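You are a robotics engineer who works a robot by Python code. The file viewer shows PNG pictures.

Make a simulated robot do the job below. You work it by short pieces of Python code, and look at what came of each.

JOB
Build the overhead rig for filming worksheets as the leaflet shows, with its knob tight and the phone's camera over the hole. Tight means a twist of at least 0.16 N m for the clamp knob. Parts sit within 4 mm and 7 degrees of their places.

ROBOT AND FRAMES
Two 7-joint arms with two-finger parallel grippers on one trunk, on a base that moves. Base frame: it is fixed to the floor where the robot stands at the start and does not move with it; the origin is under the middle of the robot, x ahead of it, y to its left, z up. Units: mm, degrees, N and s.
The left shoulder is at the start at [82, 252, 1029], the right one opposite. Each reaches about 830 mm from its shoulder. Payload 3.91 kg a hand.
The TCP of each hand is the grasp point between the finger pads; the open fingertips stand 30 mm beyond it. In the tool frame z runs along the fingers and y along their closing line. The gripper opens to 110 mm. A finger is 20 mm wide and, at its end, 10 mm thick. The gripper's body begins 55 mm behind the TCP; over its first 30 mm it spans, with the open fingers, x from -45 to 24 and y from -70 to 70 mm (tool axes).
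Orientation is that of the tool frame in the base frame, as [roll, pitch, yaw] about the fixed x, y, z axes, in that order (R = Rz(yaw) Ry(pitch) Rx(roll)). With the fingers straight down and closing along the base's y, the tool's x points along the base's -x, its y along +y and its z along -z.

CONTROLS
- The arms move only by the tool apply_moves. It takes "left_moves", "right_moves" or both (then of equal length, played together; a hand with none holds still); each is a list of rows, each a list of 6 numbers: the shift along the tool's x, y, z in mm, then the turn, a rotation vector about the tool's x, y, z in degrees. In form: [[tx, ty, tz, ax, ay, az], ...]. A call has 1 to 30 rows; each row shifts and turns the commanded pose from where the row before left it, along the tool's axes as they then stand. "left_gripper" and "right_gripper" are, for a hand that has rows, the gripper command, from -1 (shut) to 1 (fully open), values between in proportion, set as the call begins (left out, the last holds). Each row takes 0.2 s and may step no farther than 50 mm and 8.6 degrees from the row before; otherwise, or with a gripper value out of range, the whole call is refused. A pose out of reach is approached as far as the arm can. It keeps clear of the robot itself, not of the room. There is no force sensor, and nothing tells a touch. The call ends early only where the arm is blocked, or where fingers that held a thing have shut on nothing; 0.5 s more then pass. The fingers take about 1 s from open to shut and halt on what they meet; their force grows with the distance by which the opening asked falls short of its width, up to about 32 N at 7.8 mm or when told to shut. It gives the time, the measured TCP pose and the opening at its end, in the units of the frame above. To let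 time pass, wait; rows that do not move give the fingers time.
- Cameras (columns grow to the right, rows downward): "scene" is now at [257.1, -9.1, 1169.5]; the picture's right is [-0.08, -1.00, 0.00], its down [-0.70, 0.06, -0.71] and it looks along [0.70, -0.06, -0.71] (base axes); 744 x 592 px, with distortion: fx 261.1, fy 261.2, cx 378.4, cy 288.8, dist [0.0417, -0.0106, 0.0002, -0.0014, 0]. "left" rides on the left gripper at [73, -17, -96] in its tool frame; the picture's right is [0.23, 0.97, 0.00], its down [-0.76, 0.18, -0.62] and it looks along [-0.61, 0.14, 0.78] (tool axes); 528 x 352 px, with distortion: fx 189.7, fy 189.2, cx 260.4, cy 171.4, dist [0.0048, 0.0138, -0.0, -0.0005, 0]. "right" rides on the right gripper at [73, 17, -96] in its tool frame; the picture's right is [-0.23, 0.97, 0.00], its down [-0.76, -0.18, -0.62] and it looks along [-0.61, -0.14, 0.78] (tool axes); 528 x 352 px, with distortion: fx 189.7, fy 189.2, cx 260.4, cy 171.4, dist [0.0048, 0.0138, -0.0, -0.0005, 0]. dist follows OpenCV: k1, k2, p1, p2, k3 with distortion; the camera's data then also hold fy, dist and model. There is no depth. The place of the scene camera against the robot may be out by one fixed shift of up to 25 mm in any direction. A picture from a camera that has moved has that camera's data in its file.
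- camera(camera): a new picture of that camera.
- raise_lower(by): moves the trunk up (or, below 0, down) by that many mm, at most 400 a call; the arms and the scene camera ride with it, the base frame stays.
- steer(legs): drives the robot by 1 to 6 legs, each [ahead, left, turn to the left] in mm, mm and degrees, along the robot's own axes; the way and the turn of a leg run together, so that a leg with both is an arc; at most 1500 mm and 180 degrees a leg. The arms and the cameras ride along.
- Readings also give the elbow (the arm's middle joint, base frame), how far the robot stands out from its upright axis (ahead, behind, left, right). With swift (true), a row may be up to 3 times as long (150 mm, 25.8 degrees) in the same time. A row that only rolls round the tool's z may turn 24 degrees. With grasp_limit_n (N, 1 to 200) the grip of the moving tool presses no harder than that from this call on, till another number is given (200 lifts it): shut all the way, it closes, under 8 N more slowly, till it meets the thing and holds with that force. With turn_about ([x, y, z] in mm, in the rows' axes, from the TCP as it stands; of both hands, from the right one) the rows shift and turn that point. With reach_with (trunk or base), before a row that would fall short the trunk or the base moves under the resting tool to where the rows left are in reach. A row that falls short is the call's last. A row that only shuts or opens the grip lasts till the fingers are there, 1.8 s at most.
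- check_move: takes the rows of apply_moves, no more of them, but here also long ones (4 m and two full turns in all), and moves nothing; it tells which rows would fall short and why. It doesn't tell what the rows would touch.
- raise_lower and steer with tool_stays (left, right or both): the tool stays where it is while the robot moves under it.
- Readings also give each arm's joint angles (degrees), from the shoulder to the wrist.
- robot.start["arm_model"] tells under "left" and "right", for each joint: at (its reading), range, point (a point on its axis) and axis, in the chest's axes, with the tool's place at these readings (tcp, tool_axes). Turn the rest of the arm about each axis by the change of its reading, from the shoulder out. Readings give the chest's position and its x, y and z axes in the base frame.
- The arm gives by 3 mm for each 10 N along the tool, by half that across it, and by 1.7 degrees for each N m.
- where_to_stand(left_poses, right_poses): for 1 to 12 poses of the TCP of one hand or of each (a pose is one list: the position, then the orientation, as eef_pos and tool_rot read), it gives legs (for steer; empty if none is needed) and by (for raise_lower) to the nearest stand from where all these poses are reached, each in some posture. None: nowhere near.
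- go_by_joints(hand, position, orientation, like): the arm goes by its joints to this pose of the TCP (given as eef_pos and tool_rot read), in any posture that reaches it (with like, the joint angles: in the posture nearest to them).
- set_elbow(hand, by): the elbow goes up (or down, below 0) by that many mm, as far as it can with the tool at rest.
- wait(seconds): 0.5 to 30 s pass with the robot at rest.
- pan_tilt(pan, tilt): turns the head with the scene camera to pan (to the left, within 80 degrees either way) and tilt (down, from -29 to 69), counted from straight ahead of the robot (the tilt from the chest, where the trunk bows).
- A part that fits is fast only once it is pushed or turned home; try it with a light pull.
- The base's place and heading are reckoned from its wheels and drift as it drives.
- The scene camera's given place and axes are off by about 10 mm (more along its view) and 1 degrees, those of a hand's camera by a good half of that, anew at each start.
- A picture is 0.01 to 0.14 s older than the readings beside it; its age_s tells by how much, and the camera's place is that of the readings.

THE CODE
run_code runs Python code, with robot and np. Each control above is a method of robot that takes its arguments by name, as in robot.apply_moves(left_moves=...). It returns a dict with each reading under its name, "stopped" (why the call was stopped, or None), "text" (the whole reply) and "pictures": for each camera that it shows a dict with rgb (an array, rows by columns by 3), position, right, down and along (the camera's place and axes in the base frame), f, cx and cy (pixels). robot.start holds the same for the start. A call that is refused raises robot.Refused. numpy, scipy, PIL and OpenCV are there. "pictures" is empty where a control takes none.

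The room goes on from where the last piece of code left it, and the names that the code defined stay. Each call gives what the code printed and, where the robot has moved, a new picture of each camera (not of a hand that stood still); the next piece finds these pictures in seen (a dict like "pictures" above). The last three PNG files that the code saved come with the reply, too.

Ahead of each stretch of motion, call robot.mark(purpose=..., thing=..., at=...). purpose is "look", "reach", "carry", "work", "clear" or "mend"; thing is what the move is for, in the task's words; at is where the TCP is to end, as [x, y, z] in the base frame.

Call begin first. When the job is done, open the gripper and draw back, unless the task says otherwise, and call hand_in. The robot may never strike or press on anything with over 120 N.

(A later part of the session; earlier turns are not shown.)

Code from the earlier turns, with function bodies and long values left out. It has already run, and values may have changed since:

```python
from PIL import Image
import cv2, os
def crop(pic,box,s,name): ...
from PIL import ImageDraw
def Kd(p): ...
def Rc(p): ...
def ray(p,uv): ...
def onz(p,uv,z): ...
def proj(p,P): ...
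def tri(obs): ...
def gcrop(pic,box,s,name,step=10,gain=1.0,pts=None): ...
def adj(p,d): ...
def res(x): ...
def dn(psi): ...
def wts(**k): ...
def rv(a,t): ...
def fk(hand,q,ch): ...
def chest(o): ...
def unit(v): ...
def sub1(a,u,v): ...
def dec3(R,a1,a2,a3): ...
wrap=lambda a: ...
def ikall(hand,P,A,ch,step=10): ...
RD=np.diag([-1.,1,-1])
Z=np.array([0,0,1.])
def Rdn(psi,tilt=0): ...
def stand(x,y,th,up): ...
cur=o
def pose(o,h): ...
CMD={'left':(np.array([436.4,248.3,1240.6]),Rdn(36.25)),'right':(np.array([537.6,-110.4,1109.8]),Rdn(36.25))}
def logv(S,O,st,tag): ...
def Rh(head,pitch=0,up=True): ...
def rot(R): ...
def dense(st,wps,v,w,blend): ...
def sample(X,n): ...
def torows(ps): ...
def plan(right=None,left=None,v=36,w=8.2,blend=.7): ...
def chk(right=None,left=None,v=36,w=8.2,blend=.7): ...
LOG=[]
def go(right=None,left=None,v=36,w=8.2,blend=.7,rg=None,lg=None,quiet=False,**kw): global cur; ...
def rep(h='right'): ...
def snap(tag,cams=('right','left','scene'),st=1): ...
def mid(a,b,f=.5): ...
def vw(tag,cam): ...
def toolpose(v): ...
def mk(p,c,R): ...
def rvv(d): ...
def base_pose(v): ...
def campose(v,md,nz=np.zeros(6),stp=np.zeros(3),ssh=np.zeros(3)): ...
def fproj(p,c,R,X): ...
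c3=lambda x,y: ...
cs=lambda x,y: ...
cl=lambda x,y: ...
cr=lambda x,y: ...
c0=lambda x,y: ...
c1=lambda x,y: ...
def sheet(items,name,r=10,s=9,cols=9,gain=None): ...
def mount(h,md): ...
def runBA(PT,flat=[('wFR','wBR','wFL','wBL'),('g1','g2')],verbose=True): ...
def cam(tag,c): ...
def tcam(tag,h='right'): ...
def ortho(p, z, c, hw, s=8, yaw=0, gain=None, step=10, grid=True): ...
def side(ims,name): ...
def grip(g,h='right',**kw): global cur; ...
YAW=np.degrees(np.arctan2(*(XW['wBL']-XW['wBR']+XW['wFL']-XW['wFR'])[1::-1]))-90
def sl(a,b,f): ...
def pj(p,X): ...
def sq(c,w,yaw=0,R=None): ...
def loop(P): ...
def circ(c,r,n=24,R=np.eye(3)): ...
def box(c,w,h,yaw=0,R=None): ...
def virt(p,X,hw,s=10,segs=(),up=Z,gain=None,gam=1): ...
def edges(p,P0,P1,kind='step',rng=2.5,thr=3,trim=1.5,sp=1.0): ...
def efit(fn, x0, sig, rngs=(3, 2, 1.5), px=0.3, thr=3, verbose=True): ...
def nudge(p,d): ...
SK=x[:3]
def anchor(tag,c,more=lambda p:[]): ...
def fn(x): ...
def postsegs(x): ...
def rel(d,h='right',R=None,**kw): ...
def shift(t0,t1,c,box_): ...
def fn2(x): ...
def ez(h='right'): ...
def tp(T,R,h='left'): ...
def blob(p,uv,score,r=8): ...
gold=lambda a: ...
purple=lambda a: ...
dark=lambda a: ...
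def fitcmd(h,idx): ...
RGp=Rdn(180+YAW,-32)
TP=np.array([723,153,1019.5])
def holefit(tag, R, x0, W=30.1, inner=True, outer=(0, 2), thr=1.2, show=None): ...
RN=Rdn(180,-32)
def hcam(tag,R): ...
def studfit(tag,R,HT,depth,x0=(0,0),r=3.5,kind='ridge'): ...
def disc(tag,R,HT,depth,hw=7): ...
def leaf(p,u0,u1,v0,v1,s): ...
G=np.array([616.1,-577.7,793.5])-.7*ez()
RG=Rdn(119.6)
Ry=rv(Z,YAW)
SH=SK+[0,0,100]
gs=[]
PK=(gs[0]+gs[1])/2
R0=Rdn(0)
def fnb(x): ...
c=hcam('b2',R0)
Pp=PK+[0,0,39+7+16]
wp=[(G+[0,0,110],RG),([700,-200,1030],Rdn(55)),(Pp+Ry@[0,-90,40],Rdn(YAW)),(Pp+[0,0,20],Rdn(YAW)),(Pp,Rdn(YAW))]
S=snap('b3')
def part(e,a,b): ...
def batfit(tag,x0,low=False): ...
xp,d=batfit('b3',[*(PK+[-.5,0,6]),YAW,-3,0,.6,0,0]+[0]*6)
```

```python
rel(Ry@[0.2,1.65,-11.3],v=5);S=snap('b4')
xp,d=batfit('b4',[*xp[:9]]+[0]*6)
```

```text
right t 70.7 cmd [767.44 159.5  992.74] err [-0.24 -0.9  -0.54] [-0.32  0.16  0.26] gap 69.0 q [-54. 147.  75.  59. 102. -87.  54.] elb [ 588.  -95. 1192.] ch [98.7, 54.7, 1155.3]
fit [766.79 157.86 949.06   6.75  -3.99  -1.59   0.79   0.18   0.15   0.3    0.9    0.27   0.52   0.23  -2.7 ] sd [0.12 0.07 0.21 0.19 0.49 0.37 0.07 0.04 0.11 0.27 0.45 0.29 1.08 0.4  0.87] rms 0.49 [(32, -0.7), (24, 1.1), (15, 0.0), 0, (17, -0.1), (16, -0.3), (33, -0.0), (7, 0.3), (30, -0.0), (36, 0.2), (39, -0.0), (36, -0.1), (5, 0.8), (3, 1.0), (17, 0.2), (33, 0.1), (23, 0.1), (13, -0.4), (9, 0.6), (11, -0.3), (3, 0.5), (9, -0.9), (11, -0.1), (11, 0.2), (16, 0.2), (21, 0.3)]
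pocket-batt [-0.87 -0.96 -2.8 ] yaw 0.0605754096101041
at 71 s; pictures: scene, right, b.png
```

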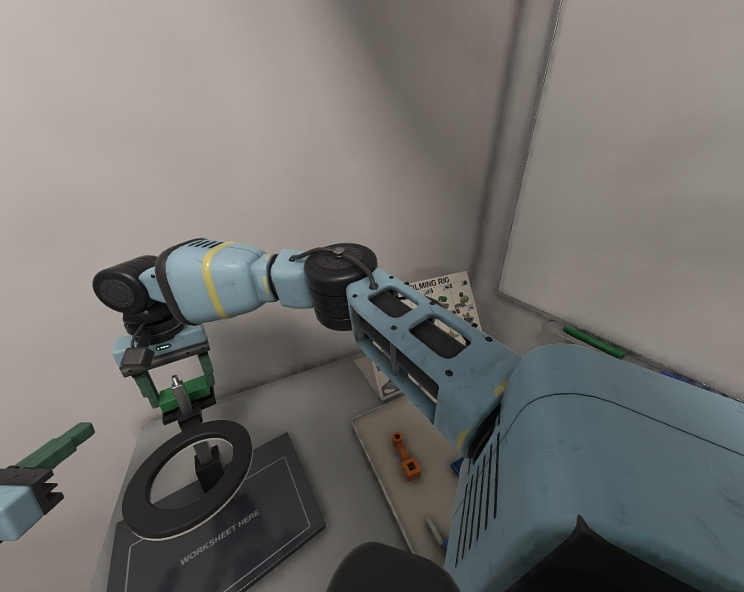

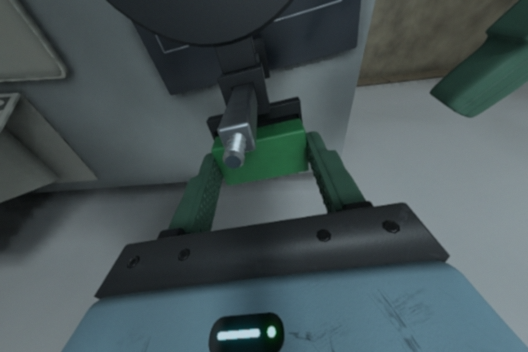

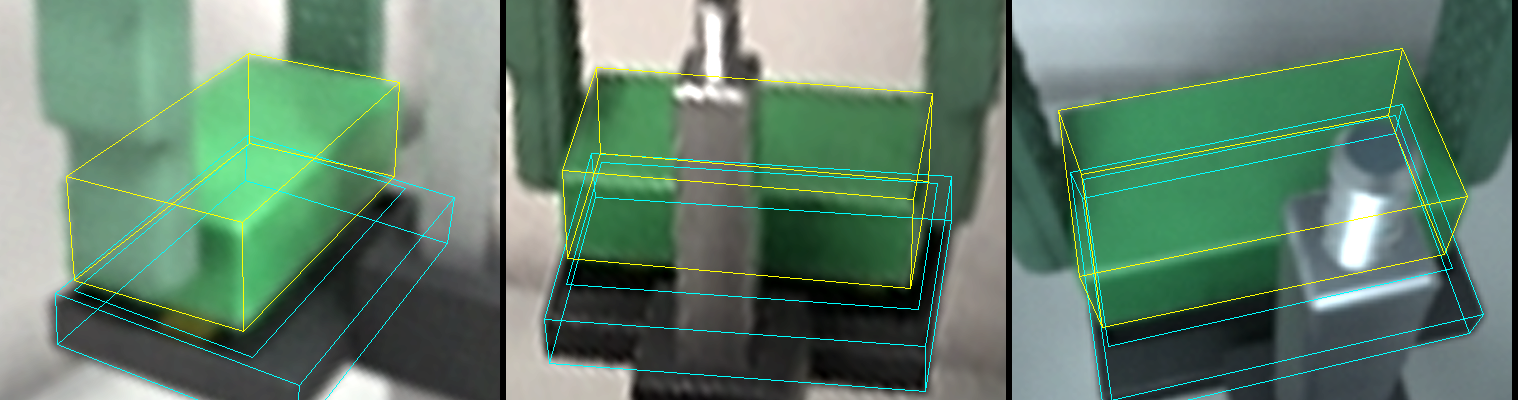

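```python
P,A=CMD['right'];dd=Ry@[-.7,-.9,0]
go(right=[(P+dd+[0,0,-.6],A),(P+dd+[0,0,-6.5],A)],v=2,blend=0);S=snap('b5')
xp,d=batfit('b5',[*xp[:9]]+[0]*6);print(shift('b4','b5','scene',(118,470,230,545)),shift('b4','b5','scene',(260,430,330,540)))
```

```text
right t 72.1 cmd [766.84 158.53 986.24] err [-0.74 -0.33 -2.04] [-0.33  0.26  0.26] gap 69.0 q [-54. 146.  75.  60. 102. -86.  54.] elb [ 594.  -94. 1188.] ch [98.8, 54.6, 1155.3]
fit [767.03 158.01 948.51   5.97  -5.05  -2.24   0.9    0.18   0.36  -0.44   1.65  -0.08  -0.93  -0.14  -2.42] sd [0.09 0.06 0.23 0.17 0.42 0.45 0.08 0.04 0.13 0.35 0.61 0.37 1.29 0.48 1.08] rms 0.45 [(34, -0.0), (26, 0.4), (15, 0.0), (27, -0.2), (17, -0.1), (16, -0.3), (33, 0.1), (2, 0.7), (31, 0.0), (29, 0.2), (40, 0.1), (36, -0.2), (5, 0.6), (5, 0.5), (14, 0.6), (31, 0.1), (23, 0.2), (13, -0.5), (9, 0.4), (10, -0.4), (3, 0.5), (9, -1.1), (10, -0.1), (11, 0.4), (16, 0.2), (21, 0.4)]
pocket-batt [ 0.15 -0.07  3.77] yaw -0.6443529171862048
(array([-0.16,  0.08]), 0.997) (array([-0.05,  0.03]), 0.998)
at 72 s; pictures: scene, right, b.png
```

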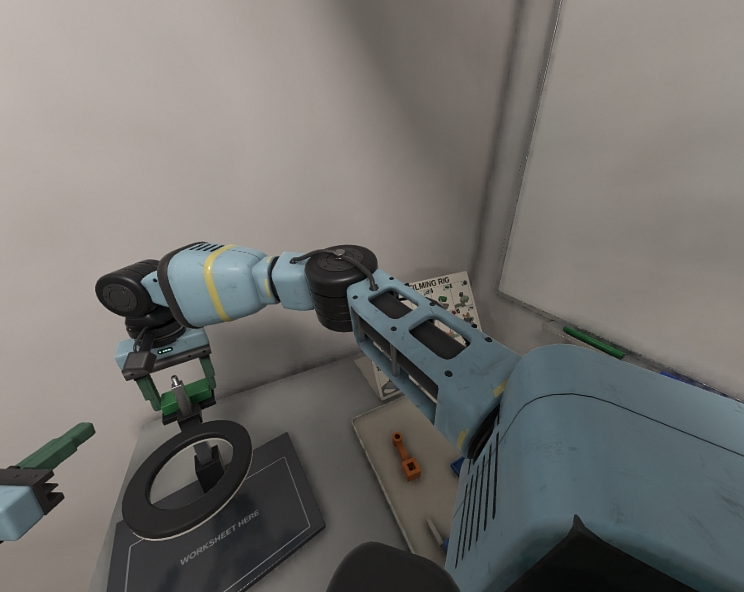

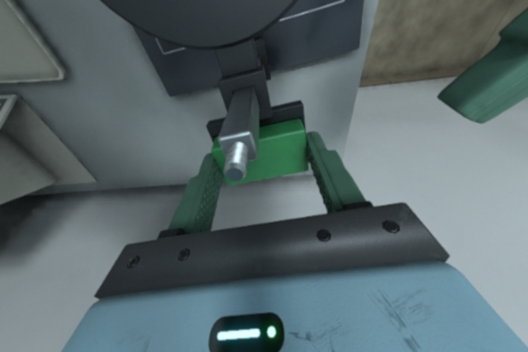

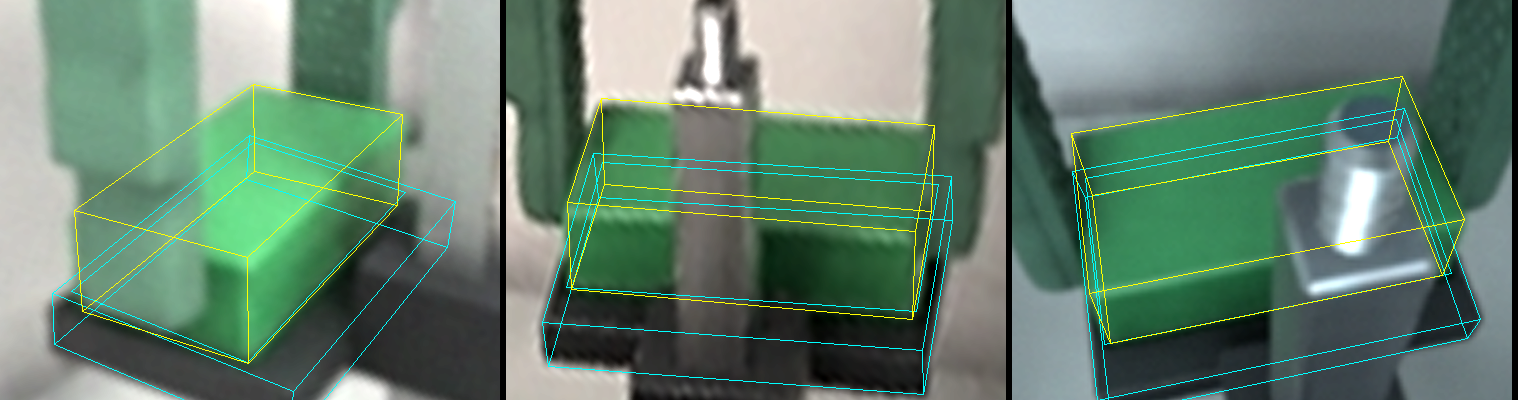

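```python
robot.mark(purpose='work',thing='battery',at=[767,158.5,976])
rel(Ry@[.7,0,-11],v=3);S=snap('b6')
print(shift('b5','b6','scene',(118,470,230,545)),shift('b5','b6','scene',(260,430,330,540)),shift('b5','b6','right',(262,140,310,180)))
side([virt(cam('b6',k),PK+[0,0,10],(50,40),5) for k in('left','scene','right')],'b.png')
side([virt(cam(k,'left'),PK+[-30,0,10],(75,50),5) for k in('b5','b6')],'a.png')
```

```text
right t 73.5 cmd [767.54 158.61 975.24] err [-1.14  0.39  2.16] [-0.21  0.08  0.16] gap 69.0 q [-55. 147.  75.  59. 102. -86.  54.] elb [ 592.  -95. 1184.] ch [98.3, 54.4, 1155.4]
(array([-0.78, -3.15]), 0.92) (array([-0.16,  0.03]), 0.996) (array([0.01, 0.35]), 0.977)
at 74 s; pictures: scene, right, b.png, a.png
```

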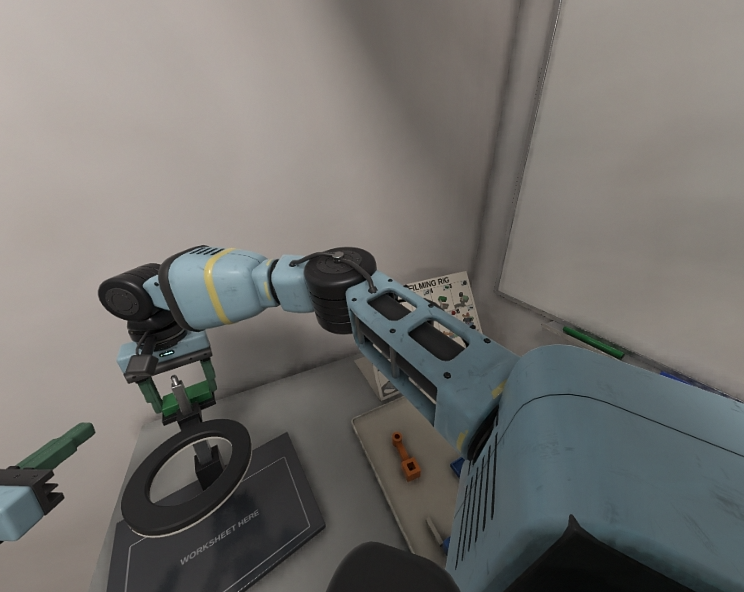

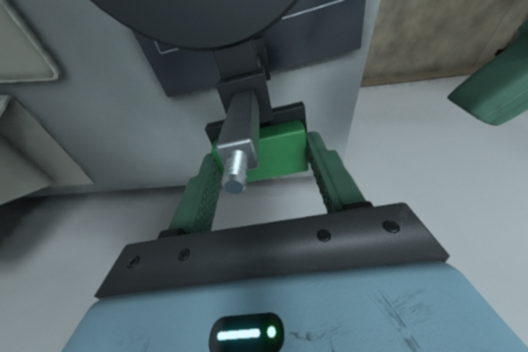

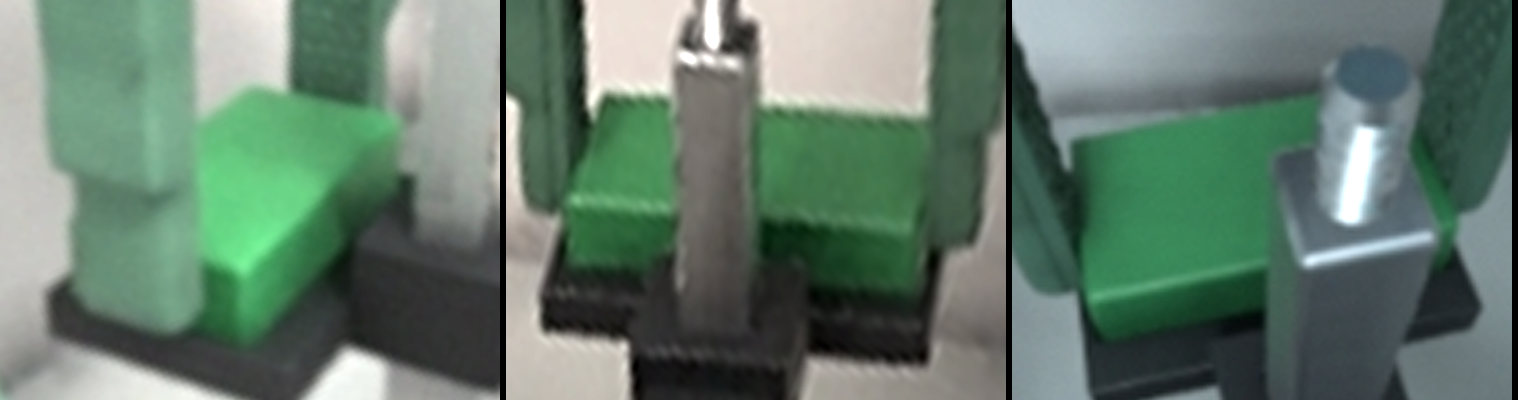

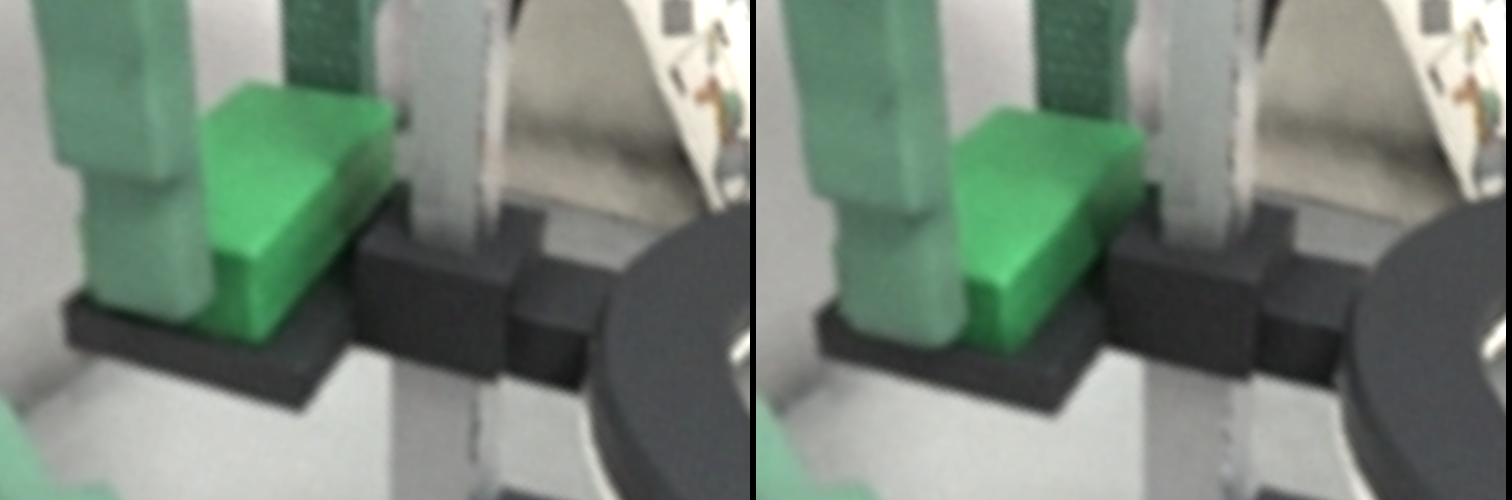

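```python
c=cam('b6','left')
# vertical section through the pocket's left wall, seen from the left camera
def plane(p,O_,eu,ev_,hw,s=10,step=5,gain=None):
    hx,hy=hw;U,W=np.meshgrid((np.arange(int(2*hx*s))+.5)/s-hx,hy-(np.arange(int(2*hy*s))+.5)/s);uv=pj(p,O_+U.reshape(-1,1)*eu+W.reshape(-1,1)*ev_).reshape(*U.shape,2).astype(np.float32)
    a=cv2.remap(p['rgb'],uv[...,0],uv[...,1],cv2.INTER_CUBIC).astype(float);im=Image.fromarray(np.clip(a*(gain or 240/np.percentile(a,99)),0,255).astype(np.uint8));d=ImageDraw.Draw(im)
    for i in range(-int(hy//step),int(hy//step)+1):
        y=(hy-i*step)*s;d.text((2,y-5),str(i*step),fill=(255,255,0))
        for j in range(-int(hx//step),int(hx//step)+1):
            x=(hx+j*step)*s;k=5 if i==j==0 else 2;d.line([x-k,y,x+k,y],fill=(255,0,255));d.line([x,y-k,x,y+k],fill=(255,0,255))
    return im
side([plane(c,SH+Ry@[44,y,0],-Ry[:,0],Z,(35,35),10,gain=2) for y in(34,37.5)],'a.png')
side([ortho(cam(*t),z,(424,-602),(30,30),6,-35,gain=2,step=10) for z in(774,) for t in[('b0','right'),('b1','right'),('s1','scene'),('s1','right')]],'b.png')
side([ortho(cam(*t),774.5,(410,-193),(140,130),2.8,88.3,gain=1.6,step=20) for t in[('s0','left'),('s1','right')]],'c.png')
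```

```text
at 74 s; pictures: a.png, b.png, c.png
```

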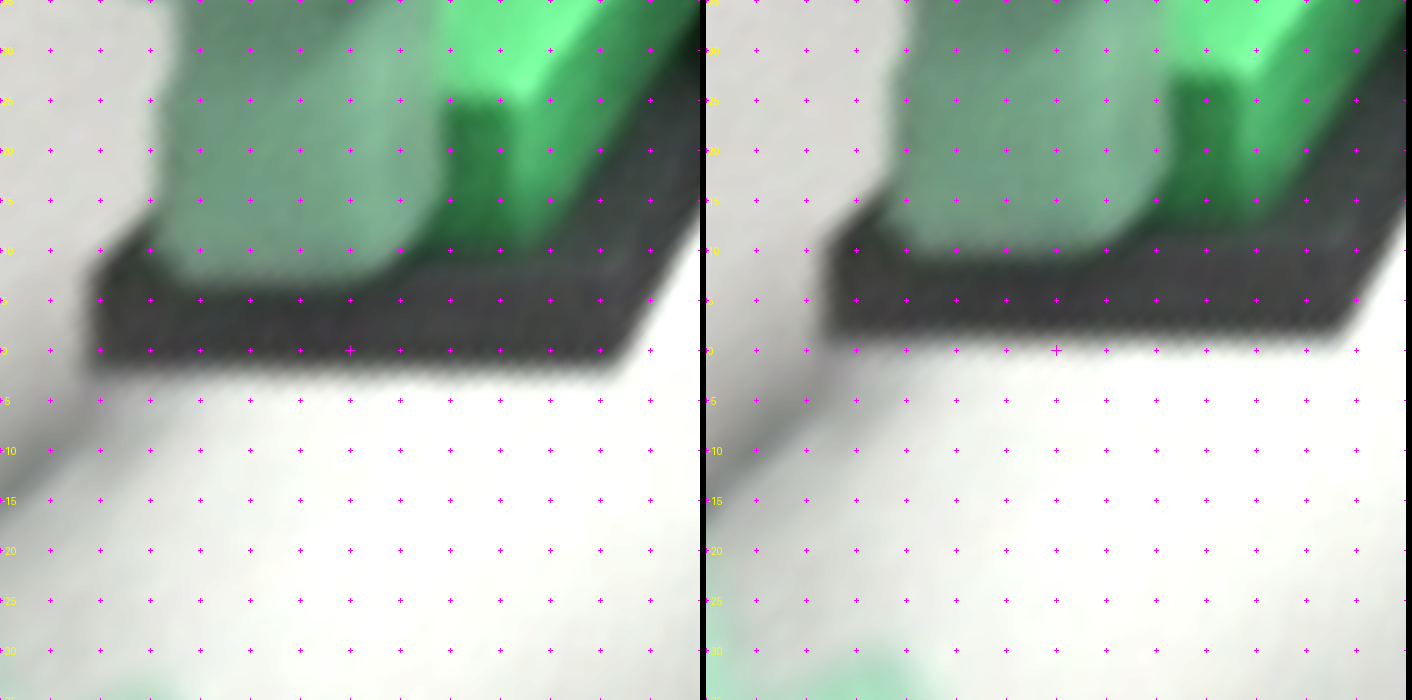

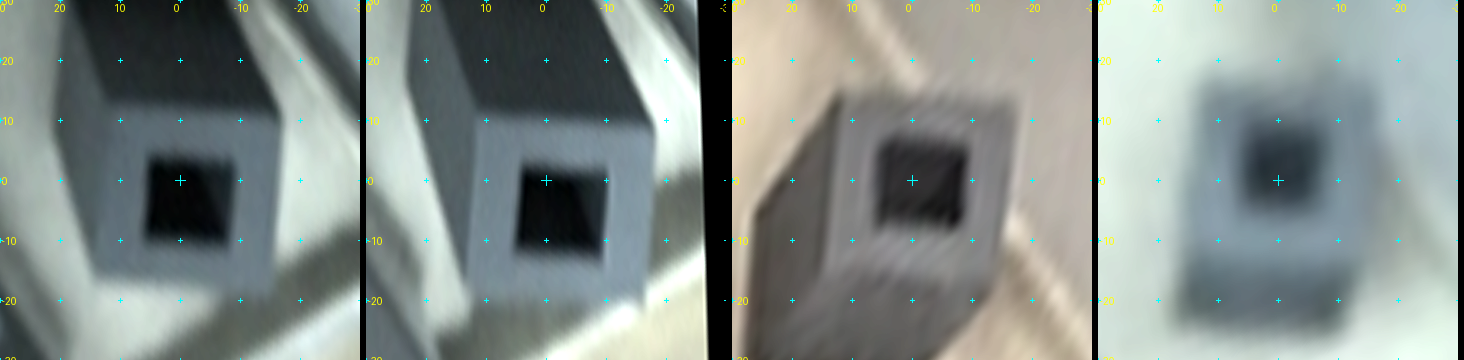

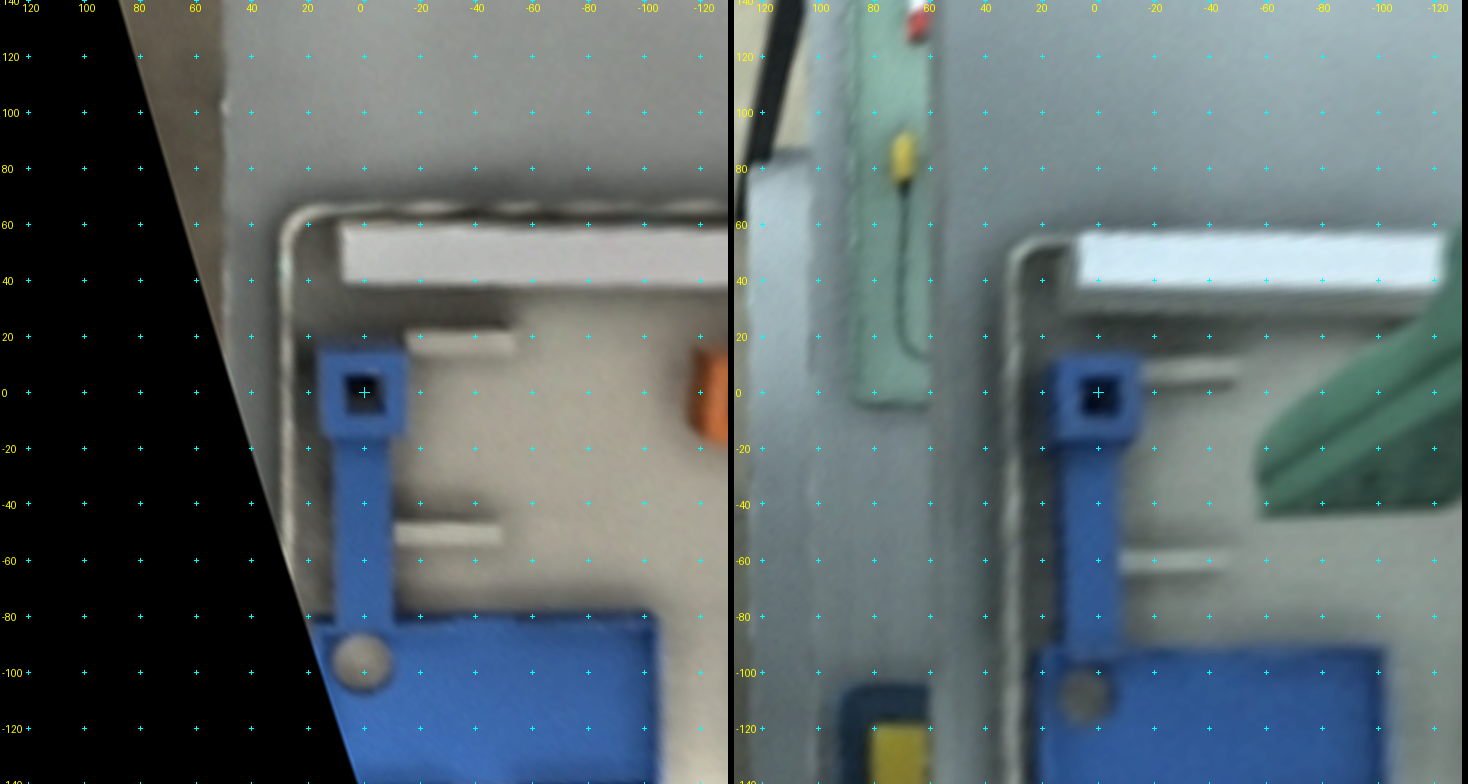

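```python
def show(n,P,R,k=4):
    o=[t for t in ikall('right',P,R,chest(cur),6) if t[1][5]<0]
    o.sort(key=lambda t:t[2][2]);print(n)
    for t in o[::max(1,len(o)//k)]: print('   ',int(t[0]),np.round(t[1]),np.round(t[2]))
def gp(c,R): return np.array(c,float)-20*R[:,2]
for n,c_,R in [('blue -91.7/-32',[410,-193,769],Rdn(-91.7,-32)),('blue 88/30',[410,-193,769],Rdn(88.3,30)),('blue place',[723,153,1050],Rdn(186.4,-32)),
 ('or 172/-32',[547.5,-202,769],Rdn(172,-32)),('or place -84',[723,153,1050],Rdn(-83.6,-32)),('or -8/-32',[547.5,-202,769],Rdn(-8,-32)),('or place 96',[723,153,1050],Rdn(96.4,-32)),
 ('sp 52',[422,-602,769],Rdn(52.5,-32)),('sp 142',[422,-602,769],Rdn(142.5,-32)),('sp -37',[422,-602,769],Rdn(-37.5,-32)),('sp -127',[422,-602,769],Rdn(-127.5,-32))]:
    show(n,gp(c_,R),R)
```

```text
blue -91.7/-32
    3 [  -8.   -5.   61.  136.   64. -112.   95.] [ 117. -238.  863.]
    8 [-50.  29.  42. 136.  82. -57. 111.] [ 153. -441. 1058.]
    8 [121.  37. 139. 136. -77. -74. -44.] [ 595. -162. 1146.]
    8 [-39. 127. -45. 136. -83. -52. -49.] [ 567. -259. 1207.]
blue 88/30
    3 [  -9.   -5.   60.  137.   62. -112.  -85.] [ 116. -241.  864.]
    7 [-51.  30.  42. 137.  79. -57. -66.] [ 158. -444. 1060.]
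    2 [-59. 144. -41. 137. -75. -73. 135.] [ 596. -153. 1147.]
    7 [  74.  116. -120.  137.   75.   -6.  -44.] [ 364. -448. 1217.]
blue place
    1 [  97.   37.  -48.  101.   43. -113. -112.] [ 588. -125. 1073.]
    3 [ -62.  135.  102.  101.   61.  -98. -100.] [ 595. -160. 1161.]
    29 [ 136.   45. -104.  101.   72.  -85.  -94.] [ 584. -167. 1230.]
    8 [-32. 139.  60. 101.  79. -76. -92.] [ 569. -161. 1275.]
    7 [ 161.   33. -140.  101.   90.  -62.  -91.] [ 538. -139. 1335.]
or 172/-32
    1 [ 13. -20.  51. 141.   3. -87. 170.] [167. -95. 829.]
    2 [ -25.   34.   23.  141.   12.  -76. -120.] [ 222. -408.  953.]
    2 [-44.  64.  23. 141.  10. -69. -84.] [ 347. -453. 1074.]
    2 [ 44.  98. -79. 141.   5. -66. -53.] [ 460. -407. 1162.]
    2 [-35. 129. -21. 141.  -4. -65.  -8.] [ 571. -241. 1220.]
or place -84
    1 [  84.   29.  -11.   85.   64. -113.  146.] [ 568. -108. 1016.]
    21 [109.  54. -65.  85. 100. -81. 151.] [ 588. -211. 1133.]
    21 [-44. 125.  75.  85. 119. -65. 145.] [ 578. -223. 1212.]
    1 [144. -21. 118.  85. -89. -91.  63.] [ 439.  110. 1284.]
    8 [ 153.  -14.  135.   85. -102.  -79.   64.] [ 446.   72. 1330.]
or -8/-32
    1 [  79.   -7.   90.  102.  -79. -113.  -56.] [472.  29. 947.]
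    18 [ 97.  -4. 107. 102. -94. -94. -57.] [ 516.   44. 1030.]
    23 [ 113.    3.  124.  102. -109.  -75.  -53.] [ 554.   21. 1114.]
    9 [ 127.   15.  137.  102. -127.  -58.  -43.] [ 578.  -38. 1185.]
    8 [-27. 126. -16. 102. 155. -45.  17.] [ 560. -260. 1237.]
or place 96
    0 [ 133.   16. -114.   49.   97. -114.  -35.] [ 556.   -3. 1231.]
    3 [ 135.   15. -120.   49.  103. -111.  -35.] [ 551.   -0. 1241.]
    5 [ 137.   14. -126.   49.  108. -109.  -36.] [ 546.    3. 1250.]
    0 [ 140.  -22.  137.   49. -162.  -91.  -71.] [ 437.  123. 1259.]
    8 [ 139.   12. -132.   49.  113. -107.  -37.] [ 541.    8. 1259.]
    8 [ 141.   10. -138.   49.  118. -104.  -38.] [ 535.   13. 1266.]
    3 [ 142.    9. -144.   49.  123. -102.  -39.] [ 529.   18. 1273.]
sp 52
    15 [  24.   21.   96.   94.  -31. -100. -121.] [ 340. -263.  847.]
    9 [ -16.   25.   72.   94.   16. -105.  -80.] [ 211. -383.  925.]
    4 [ 133.  142. -122.   94.   47.  -89.  -53.] [ 207. -456. 1058.]
    11 [ -54.  120.  -56.   94. -117.  -17. -146.] [ 556. -296. 1155.]
    34 [  51.  112. -111.   94.   92.  -35.  -32.] [ 408. -426. 1232.]
sp 142
    22 [ 19.  14. 117. 102.  21. -92. 143.] [ 283. -252.  833.]
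    0 [-11.   5.  93. 102.  43. -74. 172.] [ 136. -305.  886.]
    5 [ 81.  60. 142. 102. -36. -82.  74.] [ 527. -311. 1039.]
    41 [-16. 102. -89. 102. -53. -58.  49.] [ 480. -389. 1177.]
    4 [  78.  127. -142.  102.  -53.  -21.    9.] [ 295. -456. 1243.]
sp -37
    1 [  29.   55.  127.   42.  -54. -113.  -44.] [ 426. -374.  976.]
    0 [  46.   64.  146.   42.  -89. -101.  -48.] [ 460. -373. 1016.]
    13 [ 143.  125. -126.   42.   87. -102.   -4.] [ 316. -454. 1053.]
    4 [ 129.  118. -143.   42.  115.  -91.   -6.] [ 337. -459. 1091.]
sp -127
    1 [  -7.   34.  113.   56.   48. -114.   65.] [ 262. -396.  934.]
    25 [-35.  31.  79.  56.  98. -89.  72.] [ 192. -435. 1011.]
    13 [-53.  37.  57.  56. 131. -74.  65.] [ 199. -460. 1082.]
    16 [ 154.   96.   90.   56. -101.  -88.   15.] [ 414. -433. 1106.]
    2 [ 114.  133. -141.   56.  161.  -66.   53.] [ 238. -471. 1131.]
at 74 s; pictures: none, as the robot has not moved
```

```python
print('mic head',tri([(cam('s1','scene'),c1(1045,527)),(cam('s0','right'),cr(414,428)),(cam('r0','right'),(80,203))]))
print('green marker tip',tri([(cam('b0','scene'),(564,329)),(cam('s1','scene'),(719,281))]),tri([(cam('s4','scene'),(624,355)),(cam('s0','right'),(65,256)),(cam('s1','right'),(112,200))]))
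P,A=CMD['right']
sp=np.array([422.3,-602.3,775.])
for ps in(52.5,142.5):
    RG=Rdn(ps,-32);G=gp([sp[0],sp[1],770.5],RG)
    wp=[(P+[3,0,110],A),([690,-90,1070],Rdn(ps*.3,-8)),([520,-480,990],Rdn(ps*.8,-24)),(G+[0,0,130],RG),(G+[0,0,40],RG)]
    chk(right=wp+[(G,RG)])
    chk(right=wp+[(G,RG),(G+[0,0,150],RG),([580,-300,1040],Rdn((ps+186)/2,-32)),([710,152,1085],RGp),([710,152,990],RGp)])
```

```text
mic head (array([ 419.25, -464.31,  811.43]), [array([ 0.7, -0.5]), array([ 0.1, -0.3]), array([-0.1, -0.8])])
green marker tip (array([ 581.28, -747.36,  921.05]), [array([-0.4,  0.4]), array([ 1. , -0.3])]) (array([ 443.87, -731.62,  934.53]), [array([-0.2, -0.6]), array([-0.3,  0.2]), array([ 0.4, -0.7])])
30 right hand would fall short: row 3 (row 3: joint 2 at its end (1 is at the shoulder); short by 22.0 mm and 0.0 degrees; another posture of the arm reaches the last pose; with reach_with the robot looks for a place from which the rows are in reach)
30 right hand would fall short: row 2, 9, 24 (row 2: joint 2 at its end (1 is at the shoulder); short by 18.0 mm and 0.0 degrees; another posture of the arm reaches the last pose; with reach_with the robot looks for a place from which the rows are in reach)
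30 right hand would fall short: row 3 (row 3: joint 2 at its end (1 is at the shoulder); short by 22.0 mm and 0.0 degrees; another posture of the arm reaches the last pose; with reach_with the robot looks for a place from which the rows are in reach)
30 right hand would fall short: row 2, 7, 12, 13, 14, 15, 16, 17, 18, 19, 20, 21 (row 2: joint 2 at its end (1 is at the shoulder); short by 18.0 mm and 0.0 degrees; another posture of the arm reaches the last pose; with reach_with the robot looks for a place from which the rows are in reach)
at 74 s; pictures: scene
```

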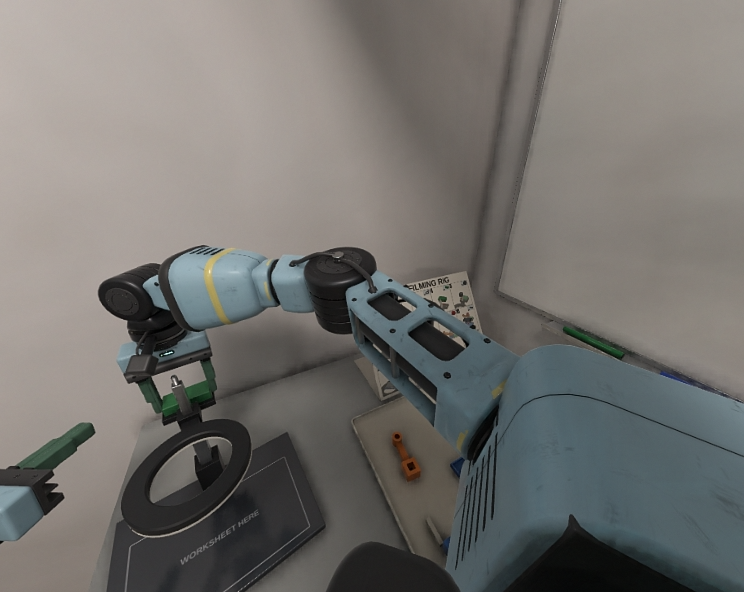

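```python
ps=52.5;RG=Rdn(ps,-32);G=gp([sp[0],sp[1],770.5],RG)
wp=[(P+[0,0,42],A),(P+Ry@[0,-90,55],A),([690,-110,1030],Rdn(ps*.3,-6)),([540,-480,960],Rdn(ps*.8,-20)),(G+[0,0,100],RG),(G+[0,0,36],RG)]
chk(right=wp+[(G,RG)])
chk(right=wp+[(G,RG),(G+[0,0,120],RG),([580,-300,1020],Rdn((ps+186)/2,-32)),([710,100,1095],RGp),([710,152,1085],RGp),([710,152,990],RGp)])
```

```text
30 every row is in reach
30 every row is in reach
at 74 s; pictures: scene
```

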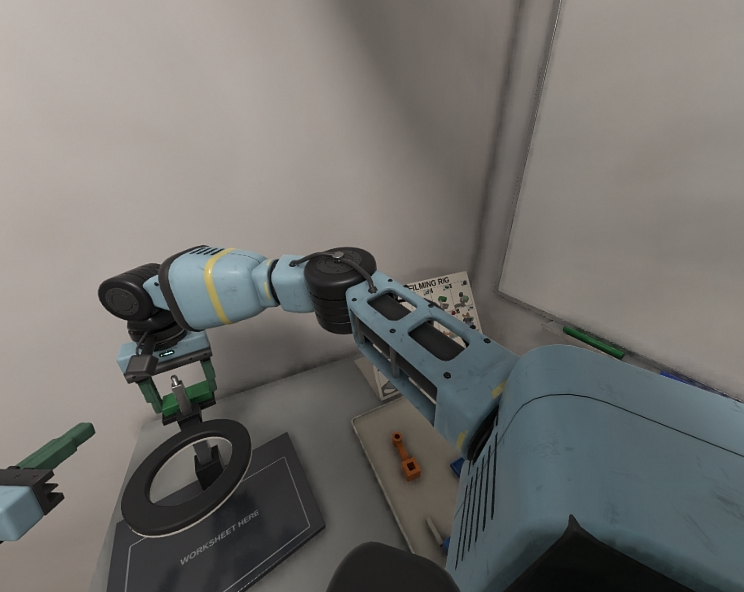

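```python
def release(g,wps,wait=2,dz=0,h='right',**kw):
    # open the fingers over a few near-still rows, then leave, in one call
    global cur
    P,A=CMD[h];ps=[(P+[0,0,dz*i/wait],A) for i in range(wait+1)];CMD[h]=ps[-1];PS,n=plan(**{h:wps},**kw);ps+=PS[h][1:]
    cur=robot.apply_moves(**{h+'_moves':torows(ps),h+'_gripper':g/55-1});CMD[h]=ps[-1];LOG.append((dict(CMD),{k:x for k,x in cur.items() if k!='pictures'}))
    if cur['stopped']:print('STOPPED',cur['stopped'])
    rep(h);return not cur['stopped']
robot.mark(purpose='clear',thing='battery',at=[float(v) for v in wp[0][0]])
ok=release(84,wp[:1],dz=3,v=20);snap('b7')
robot.mark(purpose='reach',thing='spacer',at=[float(v) for v in G])
if ok: go(right=wp[1:],rg=42)
S=snap('k0');c=cam('k0','right')
def hubfit(c,h,yaw,outer=(0,1,2,3),sig=2): return efit(lambda x:[(c,*e,'step') for e in loop(sq([x[0],x[1],h[2]],x[2],x[4]))+[loop(sq([x[0],x[1],h[2]],x[3],x[4]))[i] for i in outer]],[h[0],h[1],14.4,30,yaw],[sig,sig,.5,.5,3])
x=hubfit(c,sp,52.5)
side([ortho(c,sp[2],sp,(40,40),8,232.5,gain=2),virt(cam('k0','left'),PK+[-30,0,10],(75,60),5)],'a.png')
```

```text
right t 74.9 cmd [ 767.54  158.61 1017.24] err [ 0.36 -0.31 -0.84] [-0.21  0.08 -0.14] gap 84.1 q [-54. 147.  80.  58.  99. -92.  54.] elb [ 590.  -93. 1194.] ch [98.6, 54.7, 1156.5]
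right t 81.1 cmd [ 428.75 -593.89  823.46] err [0.15 0.69 0.84] [-0.34 -0.27 -0.13] gap 42.1 q [-49.  36.  64.  97.  48. -94. -55.] elb [ 199. -454. 1067.] ch [98.6, 54.7, 1156.8]
fit [ 423.49 -601.32   13.59   29.96   51.35] sd [0.05 0.05 0.18 0.08 0.24] rms 0.43 [(12, -0.4), (12, 0.1), (1, -1.0), (11, 1.2), (30, 0.0), (22, -0.0), (17, -0.2), (29, -0.1)]
at 81 s; pictures: scene, right, a.png
```

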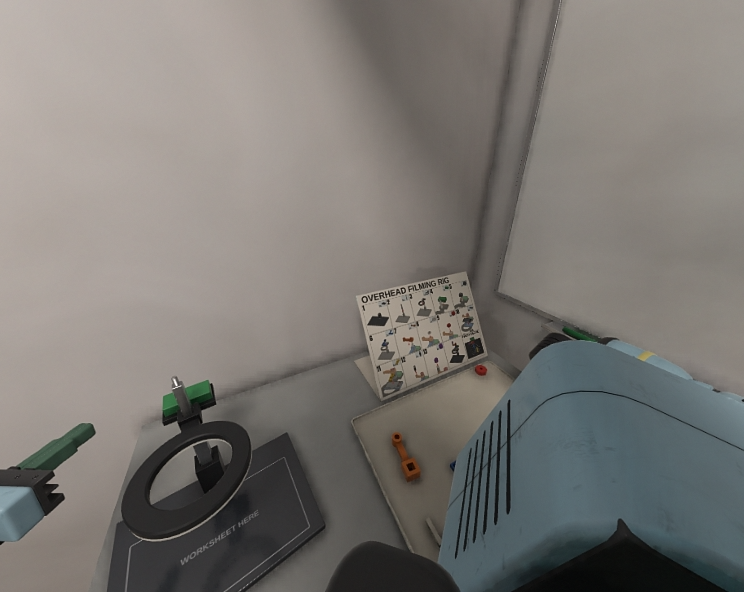

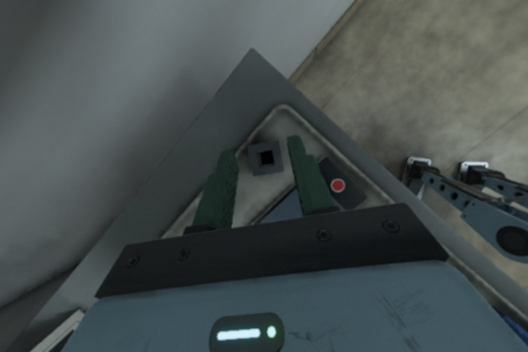

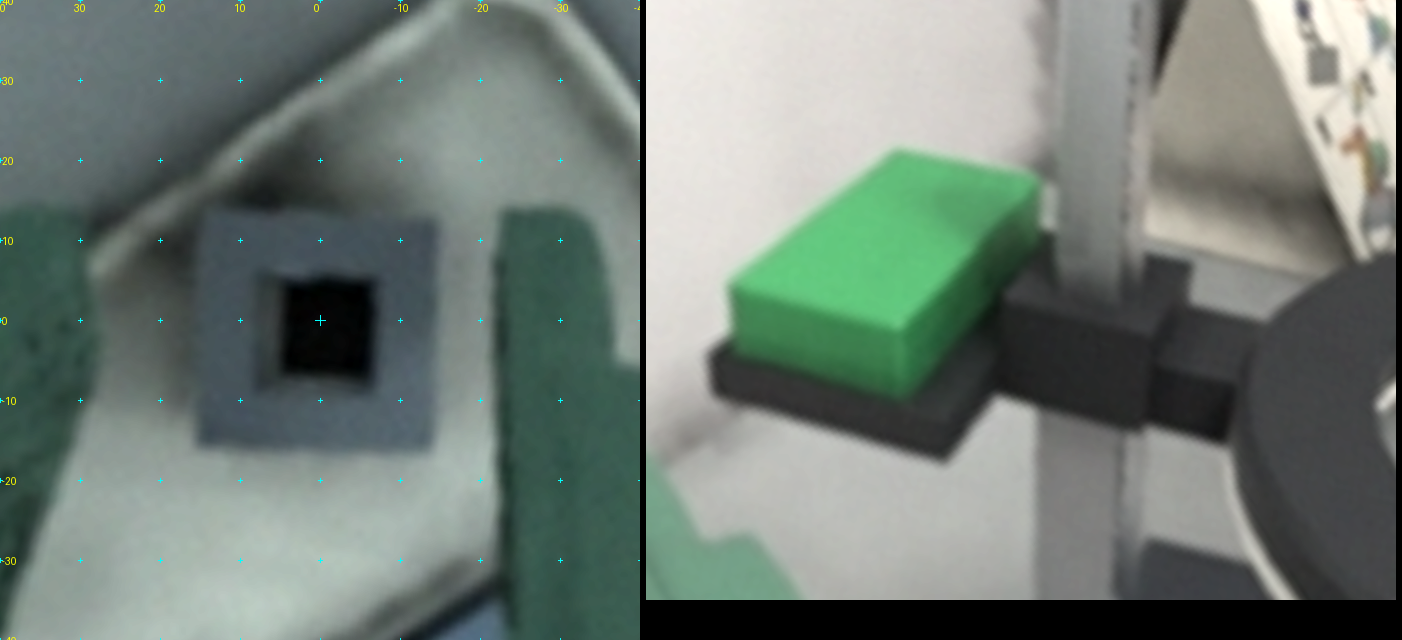

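```python
sp=np.array([423.4,-601.4,775.]);RG=Rdn(51.5,-32);G=gp([sp[0],sp[1],770.3],RG)-.5*ez()
ok=go(right=[(G,RG)],v=14);snap('k1');x=hubfit(cam('k1','right'),sp,51.5)
assert ok and np.abs(x[:2]-sp[:2]).max()<3
grip(0);snap('k2')
h0=RN[:,2]*20+[0,0,4.7];x,c=holefit('k2',RN,h0,outer=(1,3));HT=np.array([x[0],x[1],h0[2]])
TPc=np.array([722.6,152.8,1020.3])   # commanded-frame top of the square shaft
Pp=TPc+[0,0,21+30]-Ry@HT
robot.mark(purpose='carry',thing='spacer',at=[float(v) for v in Pp])
go(right=[(G+[0,0,120],RG),([580,-300,1020],Rdn(119,-32)),(Pp+[0,-50,12],RGp),(Pp,RGp)]);S=snap('k3')
x,c=holefit('k3',RN,h0,outer=(1,3))
side([ortho(c,HT[2]-k,HT,(20,20),14,0,step=7) for k in(0,32)],'a.png')
side([virt(cam('k3',k),TP+[0,0,20],(50,50),6,[box(SK+[0,0,100],13.2,86,YAW),box(TP+[0,0,30],30,21,YAW)]) for k in('left','scene')],'b.png')
```

```text
right t 82.2 cmd [ 429.99 -593.17  786.91] err [-1.19  0.17  0.59] [-0.29 -0.2  -0.19] gap 42.1 q [-45.  37.  58.  93.  46. -90. -54.] elb [ 206. -454. 1050.] ch [98.7, 54.6, 1156.8]
fit [ 422.38 -601.74   13.19   30.28   50.75] sd [0.04 0.04 0.12 0.06 0.18] rms 0.44 [(15, -0.3), (15, -0.0), (1, -1.2), (13, 1.0), (36, -0.3), (38, 0.3), (34, -0.4), (28, 0.1)]
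right t 82.7 cmd [ 429.99 -593.17  786.91] err [-1.99 -0.23  1.99] [-0.29 -0.2  -0.19] gap 28.9 q [-45.  37.  58.  93.  46. -90. -54.] elb [ 206. -454. 1050.] ch [98.6, 54.6, 1156.8]
fit [11.02 -0.76 12.36 30.04  0.36] sd [0.03 0.1  0.16 0.07 0.23] rms 0.33 [0, (14, 0.4), (14, -0.0), (14, -0.3), (37, -0.1), (35, 0.1)]
right t 88.9 cmd [ 711.57  152.32 1083.56] err [-0.57 -0.72 -1.96] [-0.08 -0.01  0.1 ] gap 28.9 q [-46. 135.  82. 100.  71. -89. -96.] elb [ 588. -163. 1225.] ch [98.7, 54.5, 1156.6]
fit [11.36  0.23 14.91 31.48  0.47] sd [0.04 0.07 0.11 0.08 0.26] rms 0.49 [(12, -0.1), (16, -0.5), (18, -0.2), (18, 0.6), (34, 0.2), (34, -0.1)]
at 89 s; pictures: scene, right, a.png, b.png
```

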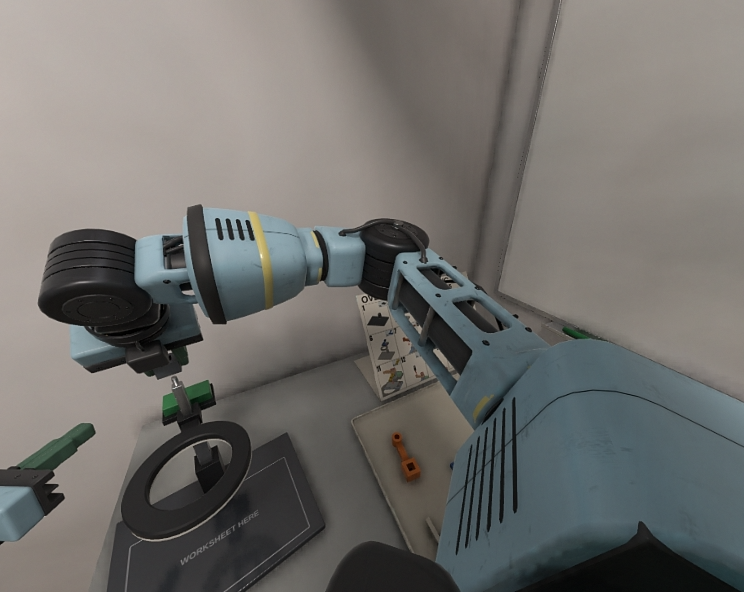

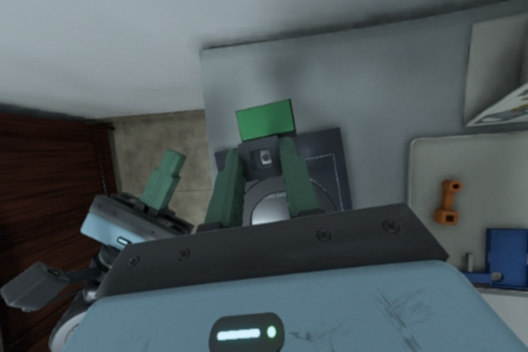

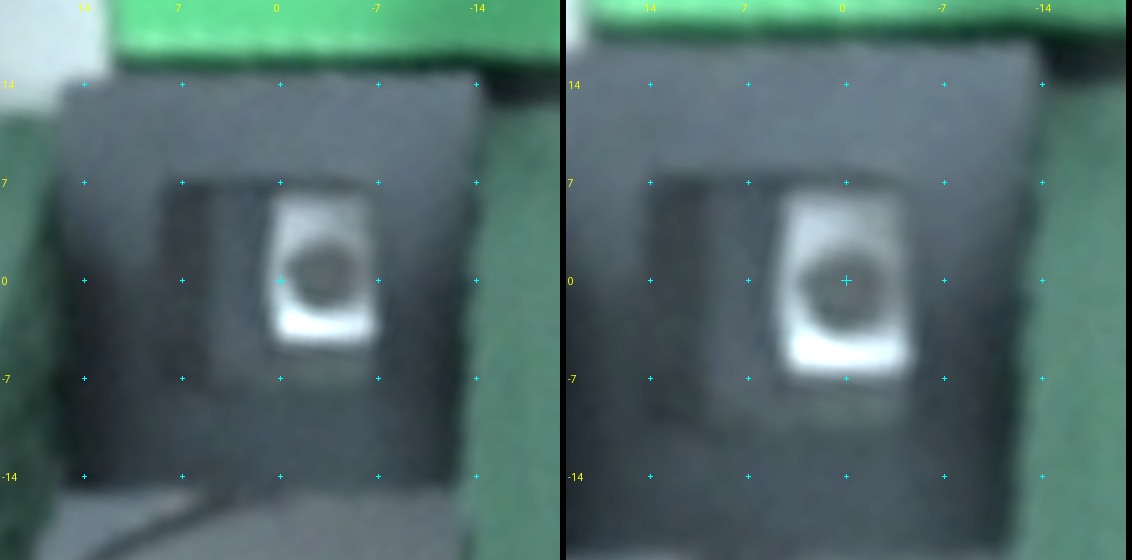

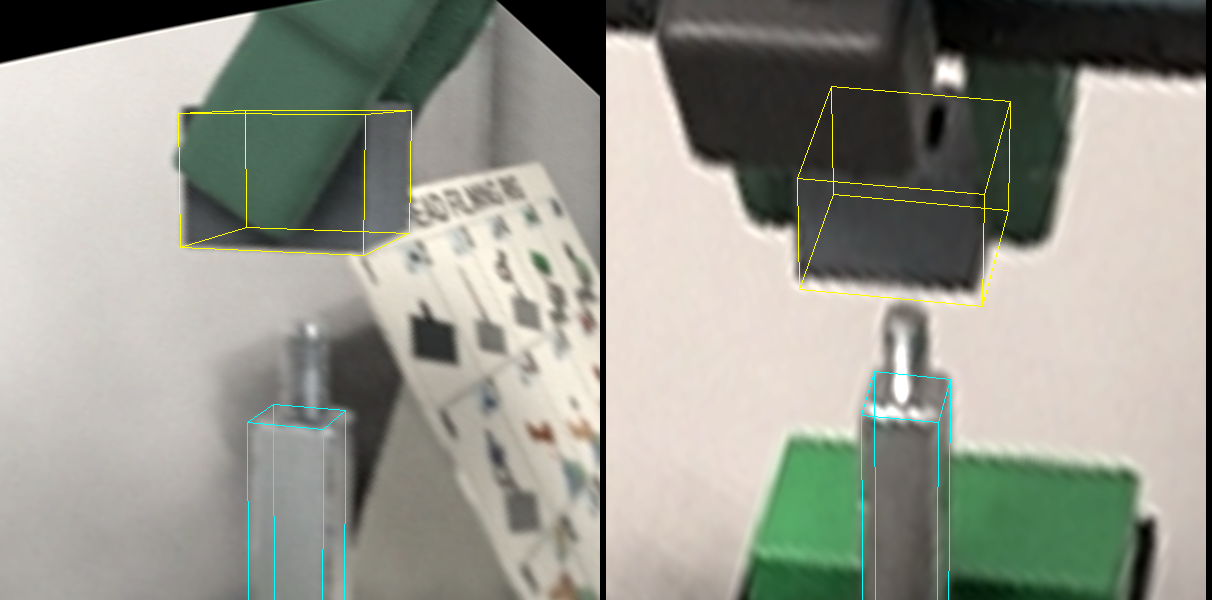

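```python
HT=np.array([11.05,0,h0[2]])
rel(Ry@[0,-.6,-28.5],v=9);S=snap('k4');c=hcam('k4',RN)
disc('k4',RN,HT,5)
side([ortho(c,HT[2]-k,HT,(17,17),14,0,step=7) for k in(0,5,23)],'a.png')
side([virt(cam('k4',k),TP+[0,0,0],(50,40),6,[box(SK+[0,0,100],13.2,86,YAW),box(TP+[0,0,2],30,21,YAW)]) for k in('left','scene')],'b.png')
```

```text
right t 90.1 cmd [ 711.64  151.72 1055.06] err [-0.04 -0.32 -0.76] [-0.08 -0.01  0.2 ] gap 28.9 q [-50. 134.  82. 102.  69. -88. -95.] elb [ 589. -167. 1208.] ch [98.7, 54.7, 1156.6]
disc [-0.78  0.47] dia 5.9
at 90 s; pictures: scene, right, a.png, b.png
```

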